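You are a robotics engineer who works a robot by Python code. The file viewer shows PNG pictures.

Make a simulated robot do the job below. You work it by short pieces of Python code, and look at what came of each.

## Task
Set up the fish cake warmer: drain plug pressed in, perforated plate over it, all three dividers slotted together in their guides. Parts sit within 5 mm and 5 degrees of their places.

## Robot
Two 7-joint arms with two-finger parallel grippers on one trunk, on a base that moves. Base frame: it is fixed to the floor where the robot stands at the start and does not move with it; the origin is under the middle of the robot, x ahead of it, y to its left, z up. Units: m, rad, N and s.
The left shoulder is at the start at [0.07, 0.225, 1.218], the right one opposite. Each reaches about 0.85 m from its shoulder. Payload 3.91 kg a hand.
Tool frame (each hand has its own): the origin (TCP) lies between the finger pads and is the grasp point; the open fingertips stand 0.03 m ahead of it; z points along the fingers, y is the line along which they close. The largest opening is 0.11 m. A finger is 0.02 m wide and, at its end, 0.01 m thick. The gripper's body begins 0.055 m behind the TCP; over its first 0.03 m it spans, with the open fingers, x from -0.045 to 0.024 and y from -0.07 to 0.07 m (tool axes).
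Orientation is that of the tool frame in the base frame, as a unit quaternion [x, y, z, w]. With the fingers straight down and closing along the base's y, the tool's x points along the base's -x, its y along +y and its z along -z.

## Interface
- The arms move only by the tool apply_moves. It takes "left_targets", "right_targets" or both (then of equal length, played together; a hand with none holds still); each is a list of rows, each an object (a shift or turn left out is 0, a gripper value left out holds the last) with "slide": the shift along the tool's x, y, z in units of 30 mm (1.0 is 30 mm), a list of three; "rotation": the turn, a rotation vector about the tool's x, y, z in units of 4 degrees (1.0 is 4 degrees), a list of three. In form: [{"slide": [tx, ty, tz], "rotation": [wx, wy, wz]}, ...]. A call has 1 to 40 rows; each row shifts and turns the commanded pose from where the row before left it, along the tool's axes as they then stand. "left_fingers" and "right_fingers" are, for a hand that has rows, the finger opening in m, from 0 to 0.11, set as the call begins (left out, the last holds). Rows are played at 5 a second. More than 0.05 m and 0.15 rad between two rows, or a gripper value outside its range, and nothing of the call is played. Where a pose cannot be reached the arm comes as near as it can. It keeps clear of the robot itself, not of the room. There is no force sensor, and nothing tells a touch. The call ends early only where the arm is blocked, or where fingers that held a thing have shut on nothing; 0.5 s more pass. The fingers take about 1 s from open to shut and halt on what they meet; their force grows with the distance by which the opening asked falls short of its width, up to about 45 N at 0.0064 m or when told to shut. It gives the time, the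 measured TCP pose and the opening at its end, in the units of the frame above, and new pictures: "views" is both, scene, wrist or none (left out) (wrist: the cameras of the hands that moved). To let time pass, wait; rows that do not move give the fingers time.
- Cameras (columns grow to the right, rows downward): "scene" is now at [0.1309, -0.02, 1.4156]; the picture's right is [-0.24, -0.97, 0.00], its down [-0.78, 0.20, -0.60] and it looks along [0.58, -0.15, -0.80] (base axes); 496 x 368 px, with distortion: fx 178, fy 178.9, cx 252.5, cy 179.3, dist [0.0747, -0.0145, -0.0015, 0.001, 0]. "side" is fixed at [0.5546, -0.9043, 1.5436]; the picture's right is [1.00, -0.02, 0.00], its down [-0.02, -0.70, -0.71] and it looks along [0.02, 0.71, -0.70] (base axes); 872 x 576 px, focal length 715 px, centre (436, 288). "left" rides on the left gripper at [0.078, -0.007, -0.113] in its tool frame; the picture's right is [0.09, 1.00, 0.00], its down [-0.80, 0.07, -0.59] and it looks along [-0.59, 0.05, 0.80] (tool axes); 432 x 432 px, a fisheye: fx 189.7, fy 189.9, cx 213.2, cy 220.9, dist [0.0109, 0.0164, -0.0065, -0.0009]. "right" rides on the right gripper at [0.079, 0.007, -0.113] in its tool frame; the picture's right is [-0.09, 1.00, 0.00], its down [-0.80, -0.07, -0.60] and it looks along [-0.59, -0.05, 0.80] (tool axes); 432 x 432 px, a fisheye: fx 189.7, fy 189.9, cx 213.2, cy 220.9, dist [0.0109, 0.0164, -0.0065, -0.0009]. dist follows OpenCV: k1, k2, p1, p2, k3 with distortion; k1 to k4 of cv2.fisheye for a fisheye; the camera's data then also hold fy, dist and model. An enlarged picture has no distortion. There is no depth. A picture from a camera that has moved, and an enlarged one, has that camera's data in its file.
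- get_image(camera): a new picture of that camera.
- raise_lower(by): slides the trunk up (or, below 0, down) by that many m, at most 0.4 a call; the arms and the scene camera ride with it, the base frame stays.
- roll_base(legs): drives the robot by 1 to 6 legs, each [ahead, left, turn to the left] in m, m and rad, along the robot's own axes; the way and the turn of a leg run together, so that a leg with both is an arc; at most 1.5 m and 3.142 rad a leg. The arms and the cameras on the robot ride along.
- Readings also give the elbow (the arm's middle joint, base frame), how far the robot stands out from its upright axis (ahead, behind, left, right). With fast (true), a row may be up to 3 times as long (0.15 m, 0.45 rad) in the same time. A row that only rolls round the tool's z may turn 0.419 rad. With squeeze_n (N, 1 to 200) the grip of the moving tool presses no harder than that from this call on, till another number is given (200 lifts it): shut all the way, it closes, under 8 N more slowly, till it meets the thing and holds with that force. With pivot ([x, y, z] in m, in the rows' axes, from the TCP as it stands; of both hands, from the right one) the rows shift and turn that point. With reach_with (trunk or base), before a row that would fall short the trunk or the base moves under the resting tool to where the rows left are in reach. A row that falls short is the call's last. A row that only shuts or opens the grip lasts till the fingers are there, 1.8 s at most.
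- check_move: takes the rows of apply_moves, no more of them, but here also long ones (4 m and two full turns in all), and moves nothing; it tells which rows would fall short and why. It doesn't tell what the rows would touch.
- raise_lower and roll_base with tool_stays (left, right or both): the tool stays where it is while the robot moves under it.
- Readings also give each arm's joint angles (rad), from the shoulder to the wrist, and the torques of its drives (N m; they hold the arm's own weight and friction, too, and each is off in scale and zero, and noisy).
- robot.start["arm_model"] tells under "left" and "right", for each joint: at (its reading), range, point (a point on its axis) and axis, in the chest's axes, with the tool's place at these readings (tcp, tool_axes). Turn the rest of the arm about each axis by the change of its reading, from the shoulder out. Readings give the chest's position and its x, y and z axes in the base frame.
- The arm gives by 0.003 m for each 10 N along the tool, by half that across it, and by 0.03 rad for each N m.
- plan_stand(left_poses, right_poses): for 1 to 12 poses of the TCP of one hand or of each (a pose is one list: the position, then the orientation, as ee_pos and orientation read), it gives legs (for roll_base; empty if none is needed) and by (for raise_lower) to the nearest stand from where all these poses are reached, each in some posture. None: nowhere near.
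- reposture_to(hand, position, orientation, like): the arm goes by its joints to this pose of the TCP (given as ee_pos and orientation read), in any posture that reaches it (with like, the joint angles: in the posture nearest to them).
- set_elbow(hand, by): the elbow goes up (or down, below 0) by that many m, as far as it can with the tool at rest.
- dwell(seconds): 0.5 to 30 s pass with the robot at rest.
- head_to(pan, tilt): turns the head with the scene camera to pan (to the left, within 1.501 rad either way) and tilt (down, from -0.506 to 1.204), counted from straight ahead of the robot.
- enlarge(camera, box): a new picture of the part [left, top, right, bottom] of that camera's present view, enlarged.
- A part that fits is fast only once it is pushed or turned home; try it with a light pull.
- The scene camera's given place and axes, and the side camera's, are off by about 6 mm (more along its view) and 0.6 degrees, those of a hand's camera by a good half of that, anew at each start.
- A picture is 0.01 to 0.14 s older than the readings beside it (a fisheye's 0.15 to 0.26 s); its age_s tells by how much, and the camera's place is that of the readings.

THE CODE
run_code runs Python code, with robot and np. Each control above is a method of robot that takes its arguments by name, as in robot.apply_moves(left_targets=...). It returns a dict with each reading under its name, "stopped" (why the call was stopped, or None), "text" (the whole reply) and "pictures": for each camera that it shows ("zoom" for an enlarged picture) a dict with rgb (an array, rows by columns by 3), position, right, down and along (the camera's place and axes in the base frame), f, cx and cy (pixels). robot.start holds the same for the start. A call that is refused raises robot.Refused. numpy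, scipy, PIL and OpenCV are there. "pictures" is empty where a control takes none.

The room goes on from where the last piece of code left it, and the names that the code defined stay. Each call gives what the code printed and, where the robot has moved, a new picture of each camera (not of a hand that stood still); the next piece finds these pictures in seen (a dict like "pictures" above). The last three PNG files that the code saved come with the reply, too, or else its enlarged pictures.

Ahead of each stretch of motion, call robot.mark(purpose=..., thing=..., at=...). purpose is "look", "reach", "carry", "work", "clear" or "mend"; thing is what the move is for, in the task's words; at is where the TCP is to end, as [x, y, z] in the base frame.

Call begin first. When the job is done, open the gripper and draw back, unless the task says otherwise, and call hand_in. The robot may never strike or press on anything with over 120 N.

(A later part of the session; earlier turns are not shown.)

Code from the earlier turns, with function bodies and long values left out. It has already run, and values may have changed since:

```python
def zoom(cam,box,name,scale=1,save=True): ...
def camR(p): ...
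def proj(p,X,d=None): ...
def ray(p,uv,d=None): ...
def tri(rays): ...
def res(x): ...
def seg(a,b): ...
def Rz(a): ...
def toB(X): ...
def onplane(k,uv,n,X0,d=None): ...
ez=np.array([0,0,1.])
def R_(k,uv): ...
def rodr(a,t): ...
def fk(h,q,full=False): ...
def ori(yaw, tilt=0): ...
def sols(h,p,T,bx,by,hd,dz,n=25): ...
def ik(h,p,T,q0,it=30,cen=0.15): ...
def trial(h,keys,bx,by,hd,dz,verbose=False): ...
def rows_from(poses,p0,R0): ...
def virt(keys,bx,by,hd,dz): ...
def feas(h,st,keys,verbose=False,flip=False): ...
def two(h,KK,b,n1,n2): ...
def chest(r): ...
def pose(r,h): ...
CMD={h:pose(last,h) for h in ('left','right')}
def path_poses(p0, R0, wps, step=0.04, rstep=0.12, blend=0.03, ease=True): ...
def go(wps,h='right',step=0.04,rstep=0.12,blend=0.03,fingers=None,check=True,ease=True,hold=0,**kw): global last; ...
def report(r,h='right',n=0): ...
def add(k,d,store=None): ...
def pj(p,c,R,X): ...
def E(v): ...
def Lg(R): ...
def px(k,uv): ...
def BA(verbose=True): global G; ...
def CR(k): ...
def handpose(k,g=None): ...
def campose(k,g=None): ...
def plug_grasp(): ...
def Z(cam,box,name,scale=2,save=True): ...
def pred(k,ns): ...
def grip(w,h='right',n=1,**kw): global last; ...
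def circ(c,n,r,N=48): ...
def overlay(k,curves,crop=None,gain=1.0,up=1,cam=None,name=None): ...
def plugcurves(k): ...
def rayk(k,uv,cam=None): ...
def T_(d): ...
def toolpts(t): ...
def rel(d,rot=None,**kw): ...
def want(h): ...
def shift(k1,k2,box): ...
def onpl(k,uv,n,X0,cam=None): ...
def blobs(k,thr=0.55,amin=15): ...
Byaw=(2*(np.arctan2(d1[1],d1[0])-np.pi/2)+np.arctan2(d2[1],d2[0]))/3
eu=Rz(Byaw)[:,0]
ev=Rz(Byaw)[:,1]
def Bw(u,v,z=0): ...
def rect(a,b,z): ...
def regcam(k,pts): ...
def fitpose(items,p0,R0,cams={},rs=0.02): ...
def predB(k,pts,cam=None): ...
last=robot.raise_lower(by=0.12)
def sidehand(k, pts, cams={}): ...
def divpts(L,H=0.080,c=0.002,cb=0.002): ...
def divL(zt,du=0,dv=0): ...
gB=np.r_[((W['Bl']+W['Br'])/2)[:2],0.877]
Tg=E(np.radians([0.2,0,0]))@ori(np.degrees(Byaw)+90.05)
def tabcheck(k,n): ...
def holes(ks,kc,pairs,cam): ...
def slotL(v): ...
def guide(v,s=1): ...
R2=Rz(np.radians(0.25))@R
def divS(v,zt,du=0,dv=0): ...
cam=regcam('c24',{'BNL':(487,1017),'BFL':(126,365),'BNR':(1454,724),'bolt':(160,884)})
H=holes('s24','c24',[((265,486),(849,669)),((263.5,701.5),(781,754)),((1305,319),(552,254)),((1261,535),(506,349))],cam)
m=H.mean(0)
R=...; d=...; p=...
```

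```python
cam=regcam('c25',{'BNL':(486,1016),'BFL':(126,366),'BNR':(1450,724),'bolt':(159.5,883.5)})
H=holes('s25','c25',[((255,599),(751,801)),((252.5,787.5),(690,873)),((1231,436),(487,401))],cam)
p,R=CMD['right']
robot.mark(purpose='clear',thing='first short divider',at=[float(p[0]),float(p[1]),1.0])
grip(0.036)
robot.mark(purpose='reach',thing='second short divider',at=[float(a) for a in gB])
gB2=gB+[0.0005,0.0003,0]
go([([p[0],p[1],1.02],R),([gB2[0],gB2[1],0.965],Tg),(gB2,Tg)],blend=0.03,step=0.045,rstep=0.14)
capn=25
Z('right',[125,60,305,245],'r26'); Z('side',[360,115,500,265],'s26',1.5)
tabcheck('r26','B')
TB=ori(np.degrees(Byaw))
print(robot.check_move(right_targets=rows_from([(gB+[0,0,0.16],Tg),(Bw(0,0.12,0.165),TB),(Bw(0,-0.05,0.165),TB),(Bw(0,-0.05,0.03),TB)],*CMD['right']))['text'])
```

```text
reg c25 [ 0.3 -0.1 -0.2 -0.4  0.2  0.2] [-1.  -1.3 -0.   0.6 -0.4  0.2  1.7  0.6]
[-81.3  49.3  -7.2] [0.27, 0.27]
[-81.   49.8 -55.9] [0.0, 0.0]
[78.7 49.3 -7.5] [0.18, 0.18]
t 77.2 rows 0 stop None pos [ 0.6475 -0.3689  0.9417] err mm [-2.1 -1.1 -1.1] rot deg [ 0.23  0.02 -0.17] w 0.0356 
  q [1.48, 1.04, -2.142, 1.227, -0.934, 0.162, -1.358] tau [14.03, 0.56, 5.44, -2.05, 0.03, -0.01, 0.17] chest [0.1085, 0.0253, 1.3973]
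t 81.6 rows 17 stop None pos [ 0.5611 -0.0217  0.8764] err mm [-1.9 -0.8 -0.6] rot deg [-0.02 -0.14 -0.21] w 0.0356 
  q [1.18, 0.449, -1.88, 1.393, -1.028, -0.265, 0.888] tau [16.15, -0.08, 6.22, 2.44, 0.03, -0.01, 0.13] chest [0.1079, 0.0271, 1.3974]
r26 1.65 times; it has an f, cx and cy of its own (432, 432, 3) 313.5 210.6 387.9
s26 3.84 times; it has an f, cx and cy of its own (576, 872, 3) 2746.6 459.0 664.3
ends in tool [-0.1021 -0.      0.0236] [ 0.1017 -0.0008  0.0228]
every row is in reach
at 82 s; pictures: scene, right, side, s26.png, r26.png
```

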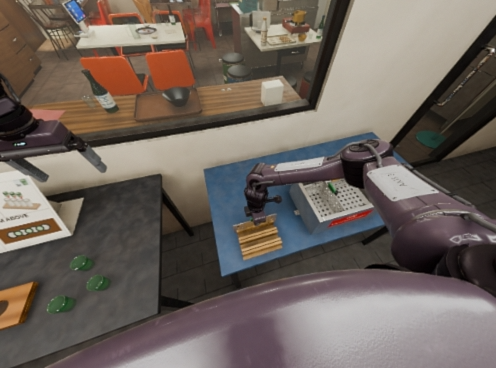

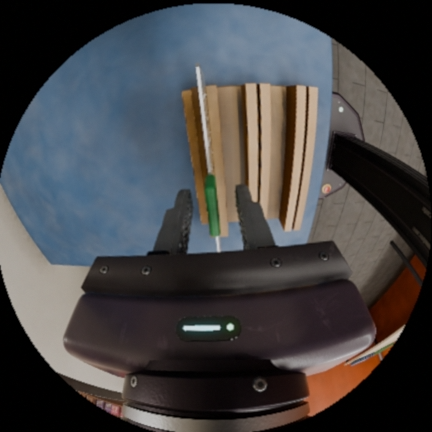

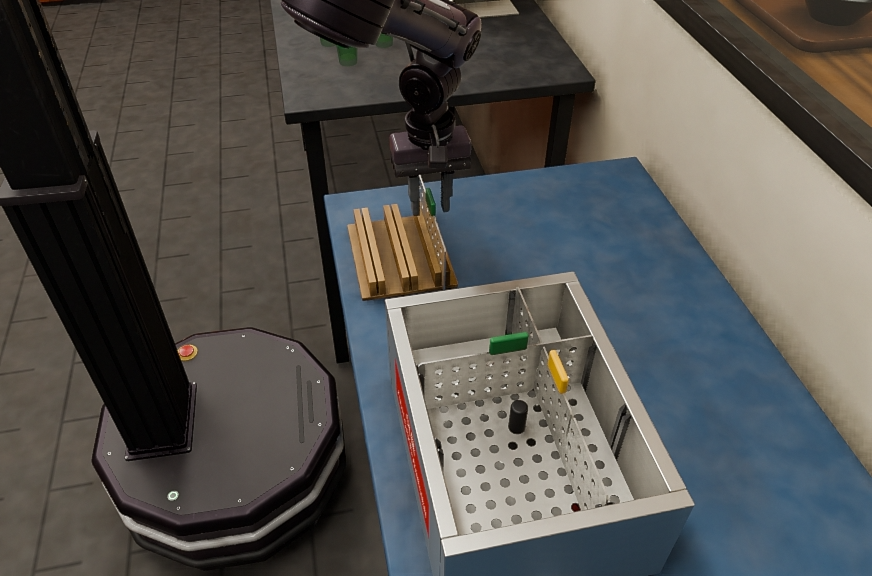

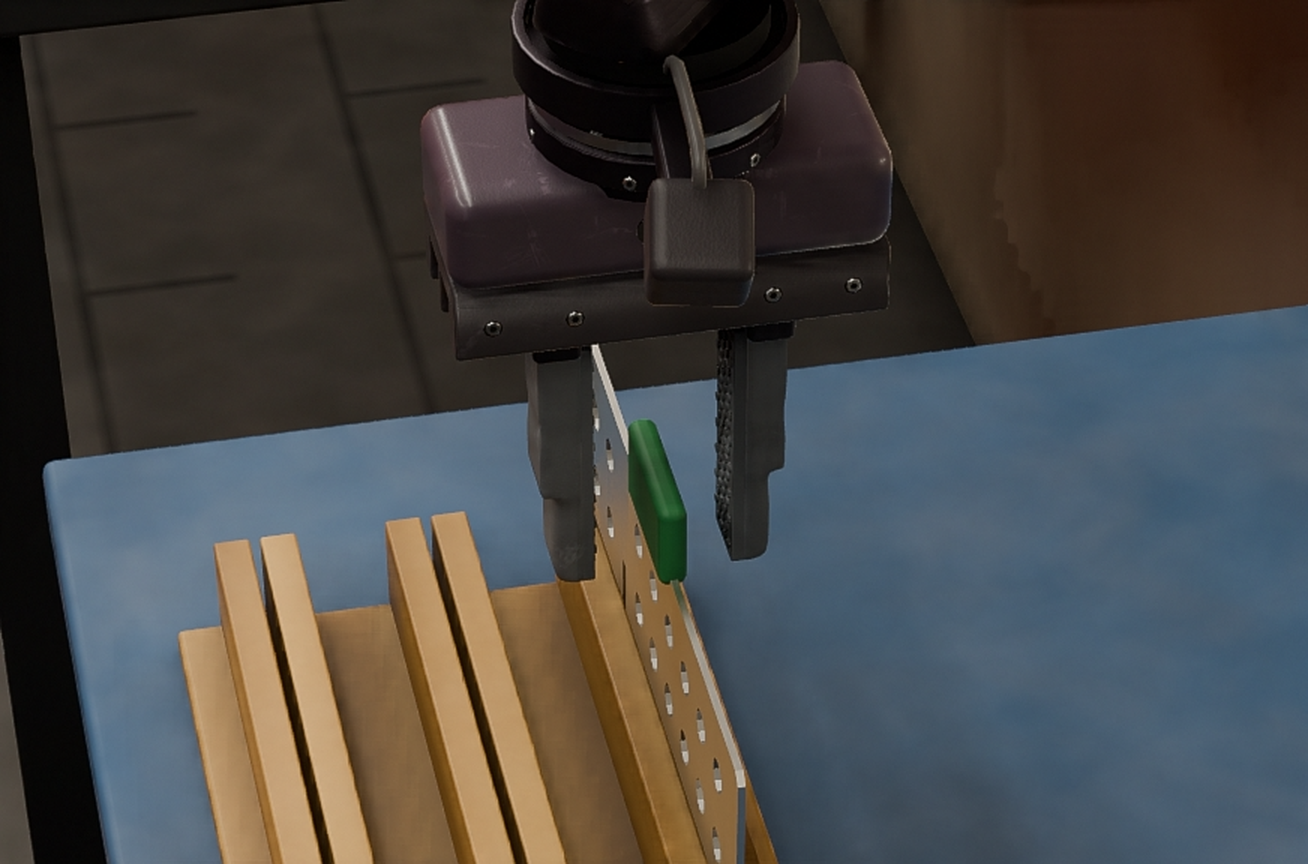

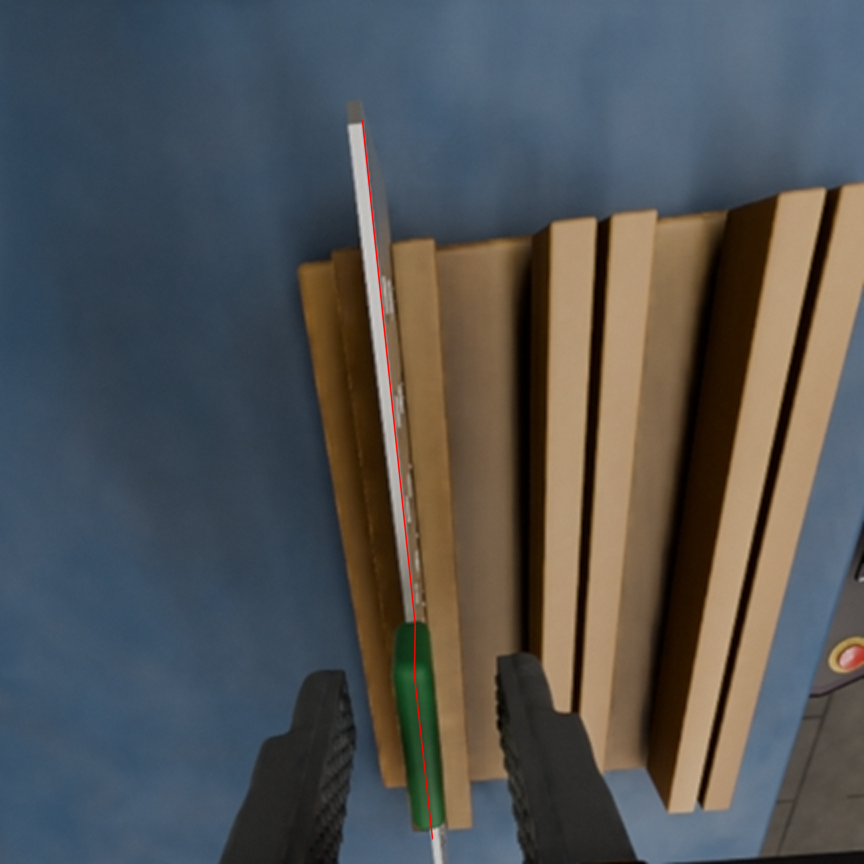

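```python
grip(0.0)
if 0.003<last['right_gripper_width']<0.012:
    robot.mark(purpose='carry',thing='second short divider',at=[float(a) for a in Bw(0,-0.05,0.034)])
    p0,R0=CMD['right']; TB=E(np.radians([0.15,0,0]))@ori(np.degrees(Byaw))
    go([([p0[0],p0[1],1.035],R0),(Bw(0,0.14,0.165),TB),(Bw(0.0015,-0.0492,0.165),TB),(Bw(0.0015,-0.0492,0.127),TB)],blend=0.03,step=0.035)
    capn=26
    Z('right',[125,60,305,245],'r27',2.5,False); Z('side',[420,305,670,475],'s27',1.9,False); Z('scene',[294,145,388,228],'c27',3,False)
    overlay('s27',[]); overlay('c27',[(rect(0.123,0.167,0),(255,255,0))])
```

```text
t 82.6 rows 0 stop None pos [ 0.5609 -0.0218  0.876 ] err mm [-2.1 -0.9 -1. ] rot deg [-0.11 -0.07 -0.21] w 0.0078 
  q [1.18, 0.447, -1.88, 1.391, -1.03, -0.264, 0.888] tau [16.56, -0.46, 6.28, 1.44, -0.11, -0.02, 0.15] chest [0.1079, 0.0271, 1.3974]
t 88.9 rows 26 stop None pos [ 0.6654 -0.4683  1.0364] err mm [-2.3 -2.7 -1.7] rot deg [0.19 0.03 0.2 ] w 0.0078 
  q [1.58, 1.14, -1.981, 1.0, -1.222, 0.222, 1.426] tau [14.67, -1.02, 5.7, -2.47, -0.04, 0.06, 0.21] chest [0.1088, 0.0243, 1.3994]
r27 1.65 times; it has an f, cx and cy of its own (432, 432, 3) 313.5 210.6 387.9
s27 3.39 times; it has an f, cx and cy of its own (576, 872, 3) 2423.5 66.7 -57.6
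c27 4.50 times; it has an f, cx and cy of its own (369, 496, 3) 801.6 -138.5 152.3
at 89 s; pictures: scene, right, side, s27_o.png, c27_o.png
```

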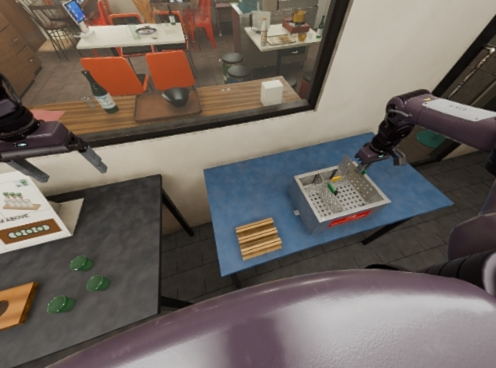

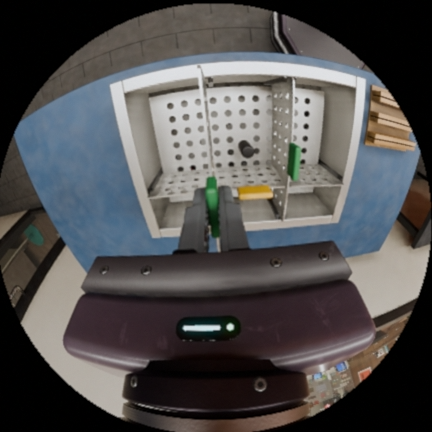

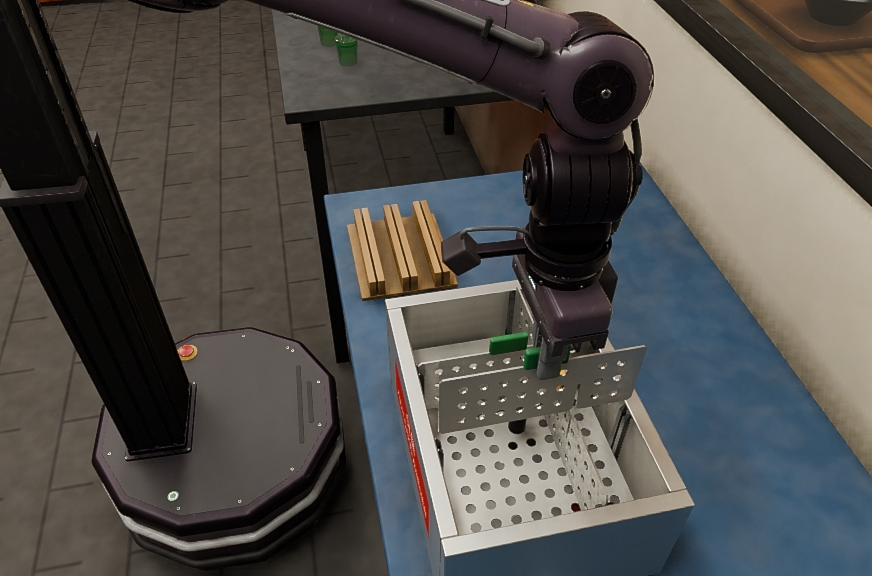

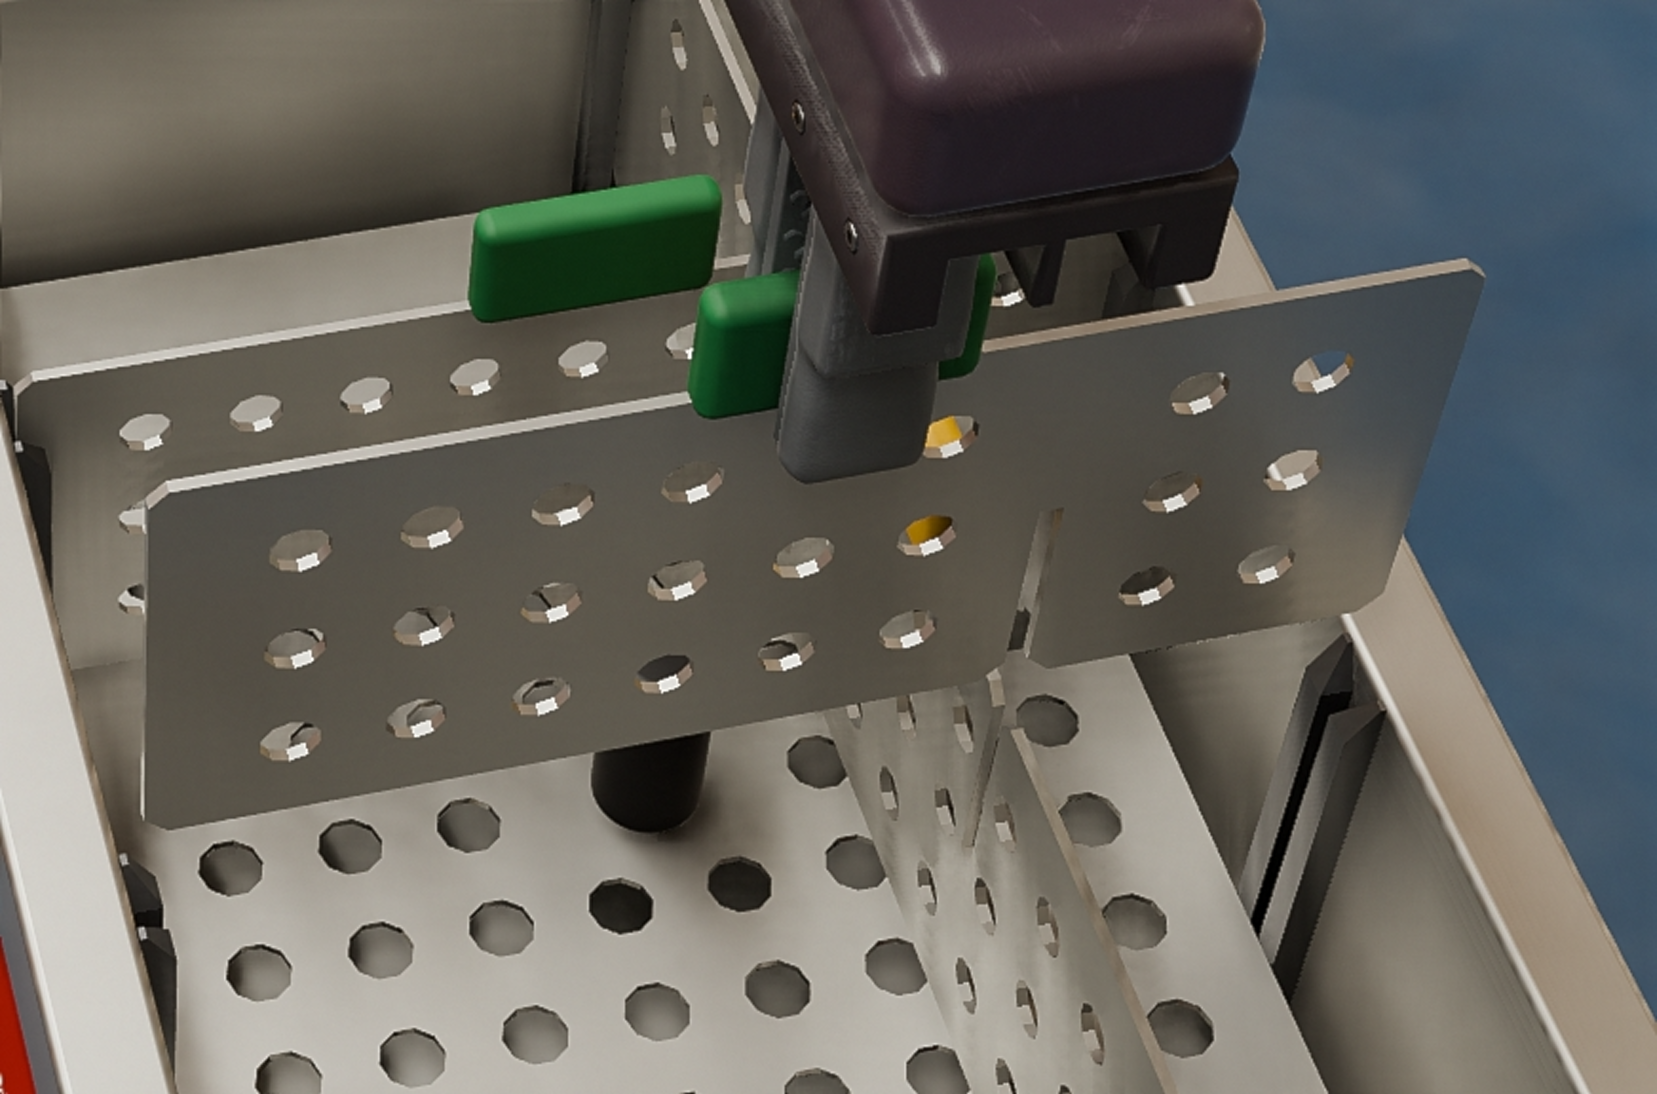

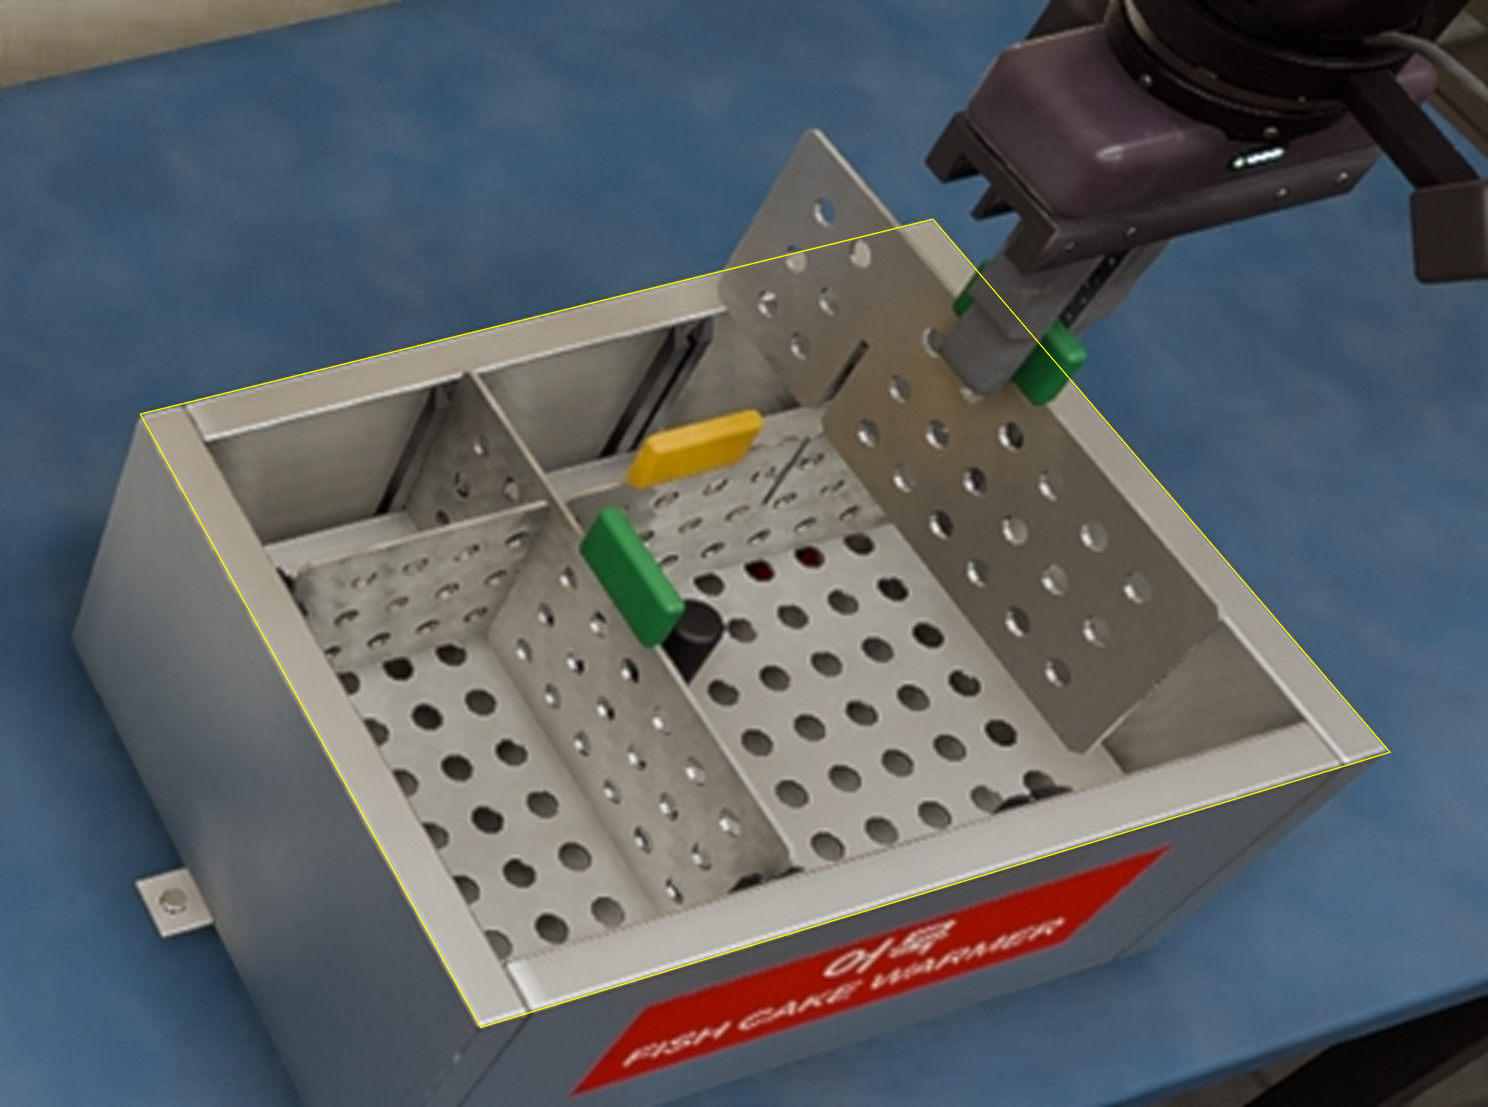

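```python
cam=regcam('c27',{'BNL':(480,1027),'BFL':(142,414),'BNR':(1388,751),'BFR':(932,221),'bolt':(173,902)})
H=holes('s27','c27',[((300.5,550.5),(1138,588)),((290,741.5),(1057,672)),((1323.5,372),(824,212)),((1266.5,564.5),(767.5,302))],cam)
m=H.mean(0); yaw=np.arctan2(H[2:,1].mean()-H[:2,1].mean(),0.16); print(m,np.degrees(yaw))
print('long slot',[(toB(onpl('s27',uv,ez,Bw(0,0,0.011)))*1000).round(1) for uv in [(992,675),(1016,734)]])
if abs(m[0])<0.004 and abs(m[1]+0.05)<0.004:
    p,R=CMD['right']; R2=Rz(-0.7*yaw)@R; d=(0.0001-m[0])*eu+(-0.0503-m[1])*ev
    go([(p+d+[0,0,-0.005],R2),(p+d+[0,0,-0.017],R2)],step=0.008,blend=0.003)
    capn=27
    Z('right',[125,60,305,245],'r28',2.5,False); Z('side',[420,315,670,485],'s28',1.9,False); Z('scene',[294,145,388,228],'c28',3,False)
    overlay('s28',[]); overlay('c28',[(rect(0.123,0.167,0),(255,255,0))])
```

```text
reg c27 [ 0.2 -0.1 -0.4 -0.4 -0.1  0.2] [-1.  -1.   0.   1.3 -0.8  0.8 -0.1 -0.7  2.4 -0.2]
[-80.4 -50.6  86.4] [0.07, 0.07]
[-80.3 -50.2  38.1] [0.17, 0.17]
[ 80.  -50.   85.7] [0.09, 0.09]
[ 80.1 -49.9  38.1] [0.34, 0.34]
[-0.0001 -0.0502  0.0621] 0.18050228238599655
long slot [array([ 39.9, -44.5,  11. ]), array([ 39.7, -56.3,  11. ])]
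t 90.0 rows 4 stop None pos [ 0.6656 -0.4662  1.0199] err mm [-2.3 -0.6 -1.2] rot deg [ 0.31  0.05 -0.26] w 0.0078 
  q [1.531, 1.119, -1.977, 0.972, -1.183, 0.236, 1.44] tau [14.95, -0.04, 5.56, -1.98, -0.07, -0.05, 0.17] chest [0.109, 0.0243, 1.3994]
r28 1.65 times; it has an f, cx and cy of its own (432, 432, 3) 313.5 210.6 387.9
s28 3.39 times; it has an f, cx and cy of its own (576, 872, 3) 2423.5 66.7 -91.5
c28 4.50 times; it has an f, cx and cy of its own (369, 496, 3) 801.6 -138.5 152.3
at 90 s; pictures: scene, right, side, s28_o.png, c28_o.png
```

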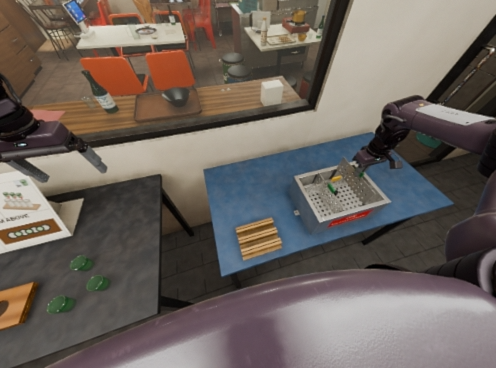

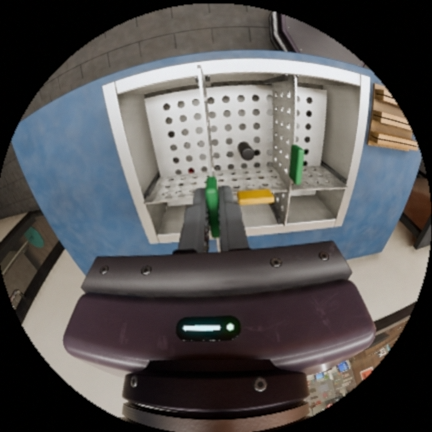

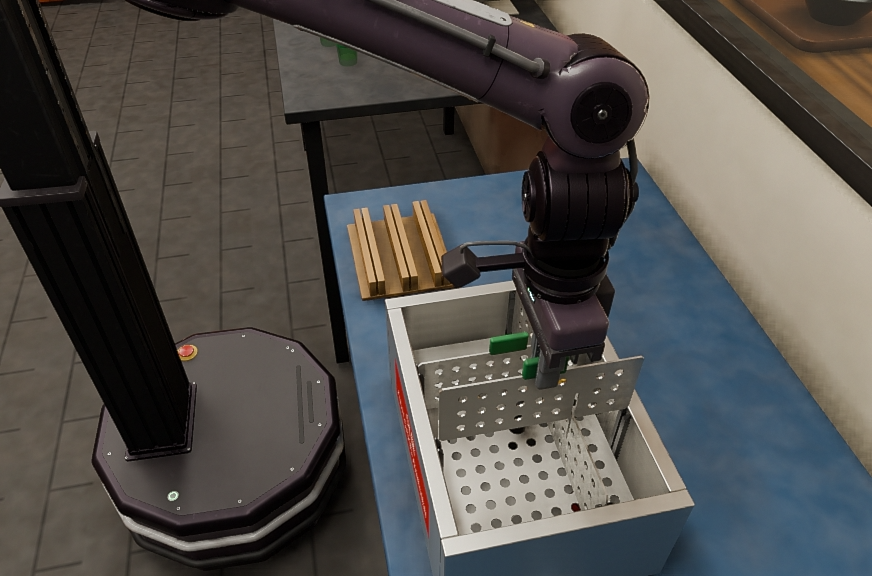

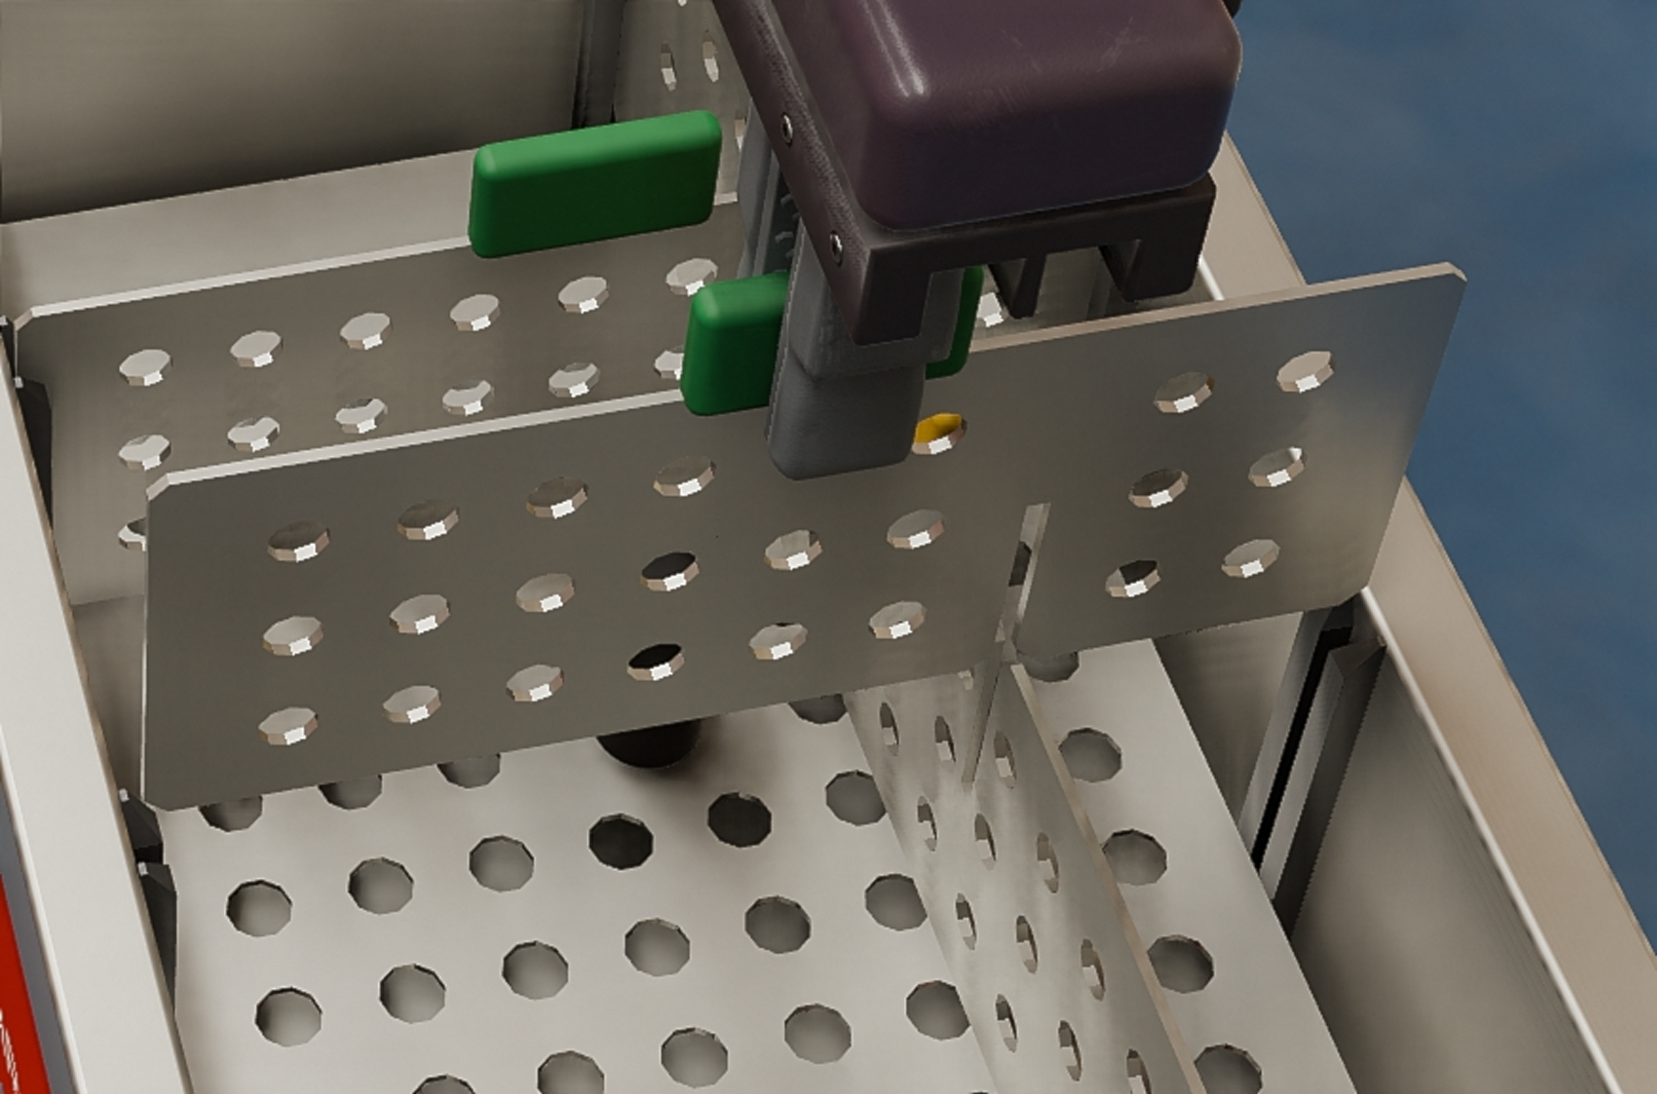

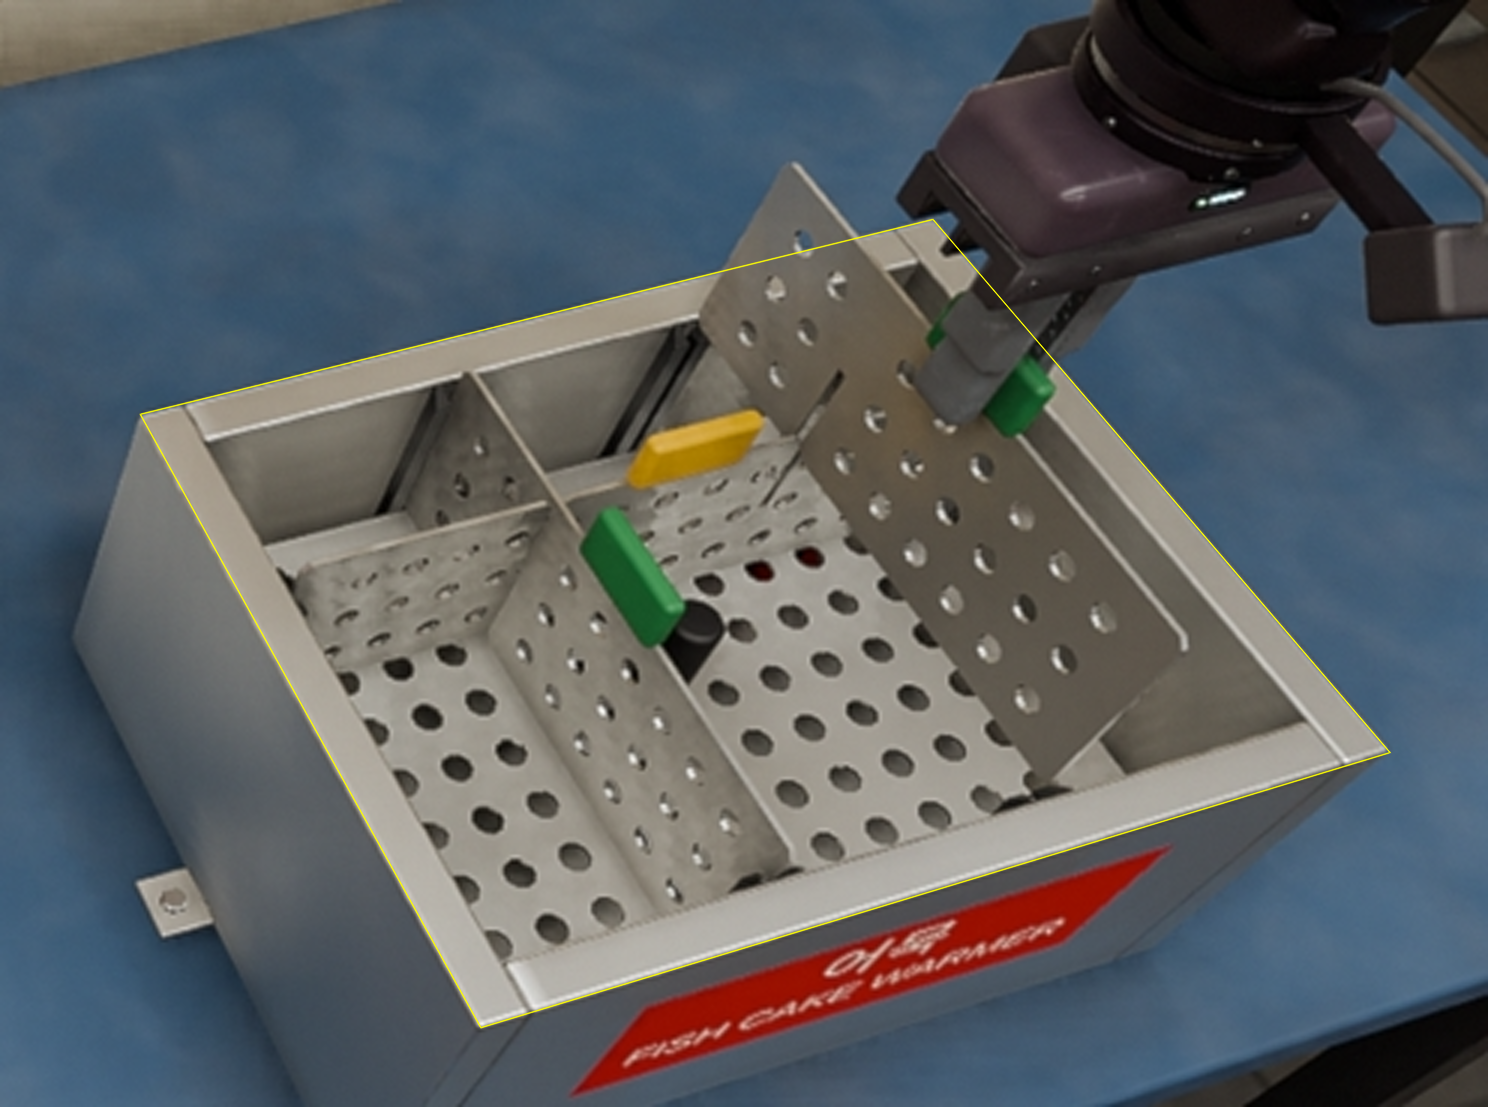

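```python
cam=regcam('c28',{'BNL':(480,1027),'BFL':(142,414),'BNR':(1388,751),'BFR':(932,221),'bolt':(173,902)})
H=holes('s28','c28',[((298.5,540),(1104,617)),((288,725.5),(1027,698.5)),((1306,372),(802,243)),((1250.5,558),(747,332))],cam)
m=H.mean(0); print(m)
if abs(m[0])<0.0012 and abs(m[1]+0.05)<0.0012:
    top=m[2]+0.0425; print('top',top)
    d=(0.0003-m[0])*eu+(-0.0502-m[1])*ev
    p,R=CMD['right']
    go([(p+d+[0,0,-0.012],R),(p+d+[0,0,0.0105-top-0.002],R)],step=0.010,blend=0.003)
    capn=28
    Z('right',[125,60,305,245],'r29',2.5); Z('side',[420,345,670,515],'s29',1.9,False); Z('scene',[294,145,388,228],'c29',3,False)
    overlay('s29',[]); overlay('c29',[(rect(0.123,0.167,0),(255,255,0))])
```

```text
reg c28 [ 0.2 -0.1 -0.4 -0.4 -0.   0.1] [-1.  -0.9  0.   1.3 -0.8  0.8 -0.1 -0.8  2.4 -0.2]
[-79.7 -48.6  70.5] [0.11, 0.11]
[-79.8 -48.3  22.3] [0.06, 0.06]
[ 80.6 -49.4  69.4] [0.02, 0.02]
[ 80.5 -49.2  21.6] [0.12, 0.12]
[ 0.0004 -0.0489  0.0459]
top 0.08844668372419695
t 92.5 rows 10 stop None pos [ 0.6651 -0.468   0.9436] err mm [-3.  -1.   2.4] rot deg [-0.05  0.13 -0.25] w 0.0078 
  q [1.304, 0.986, -1.962, 0.778, -1.009, 0.312, 1.449] tau [13.1, 3.05, 3.38, -1.28, 0.47, 0.11, 0.18] chest [0.1071, 0.0253, 1.4002]
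r29 1.65 times; it has an f, cx and cy of its own (432, 432, 3) 313.5 210.6 387.9
s29 3.39 times; it has an f, cx and cy of its own (576, 872, 3) 2423.5 66.7 -193.1
c29 4.50 times; it has an f, cx and cy of its own (369, 496, 3) 801.6 -138.5 152.3
at 92 s; pictures: scene, right, side, r29.png, s29_o.png, c29_o.png
```

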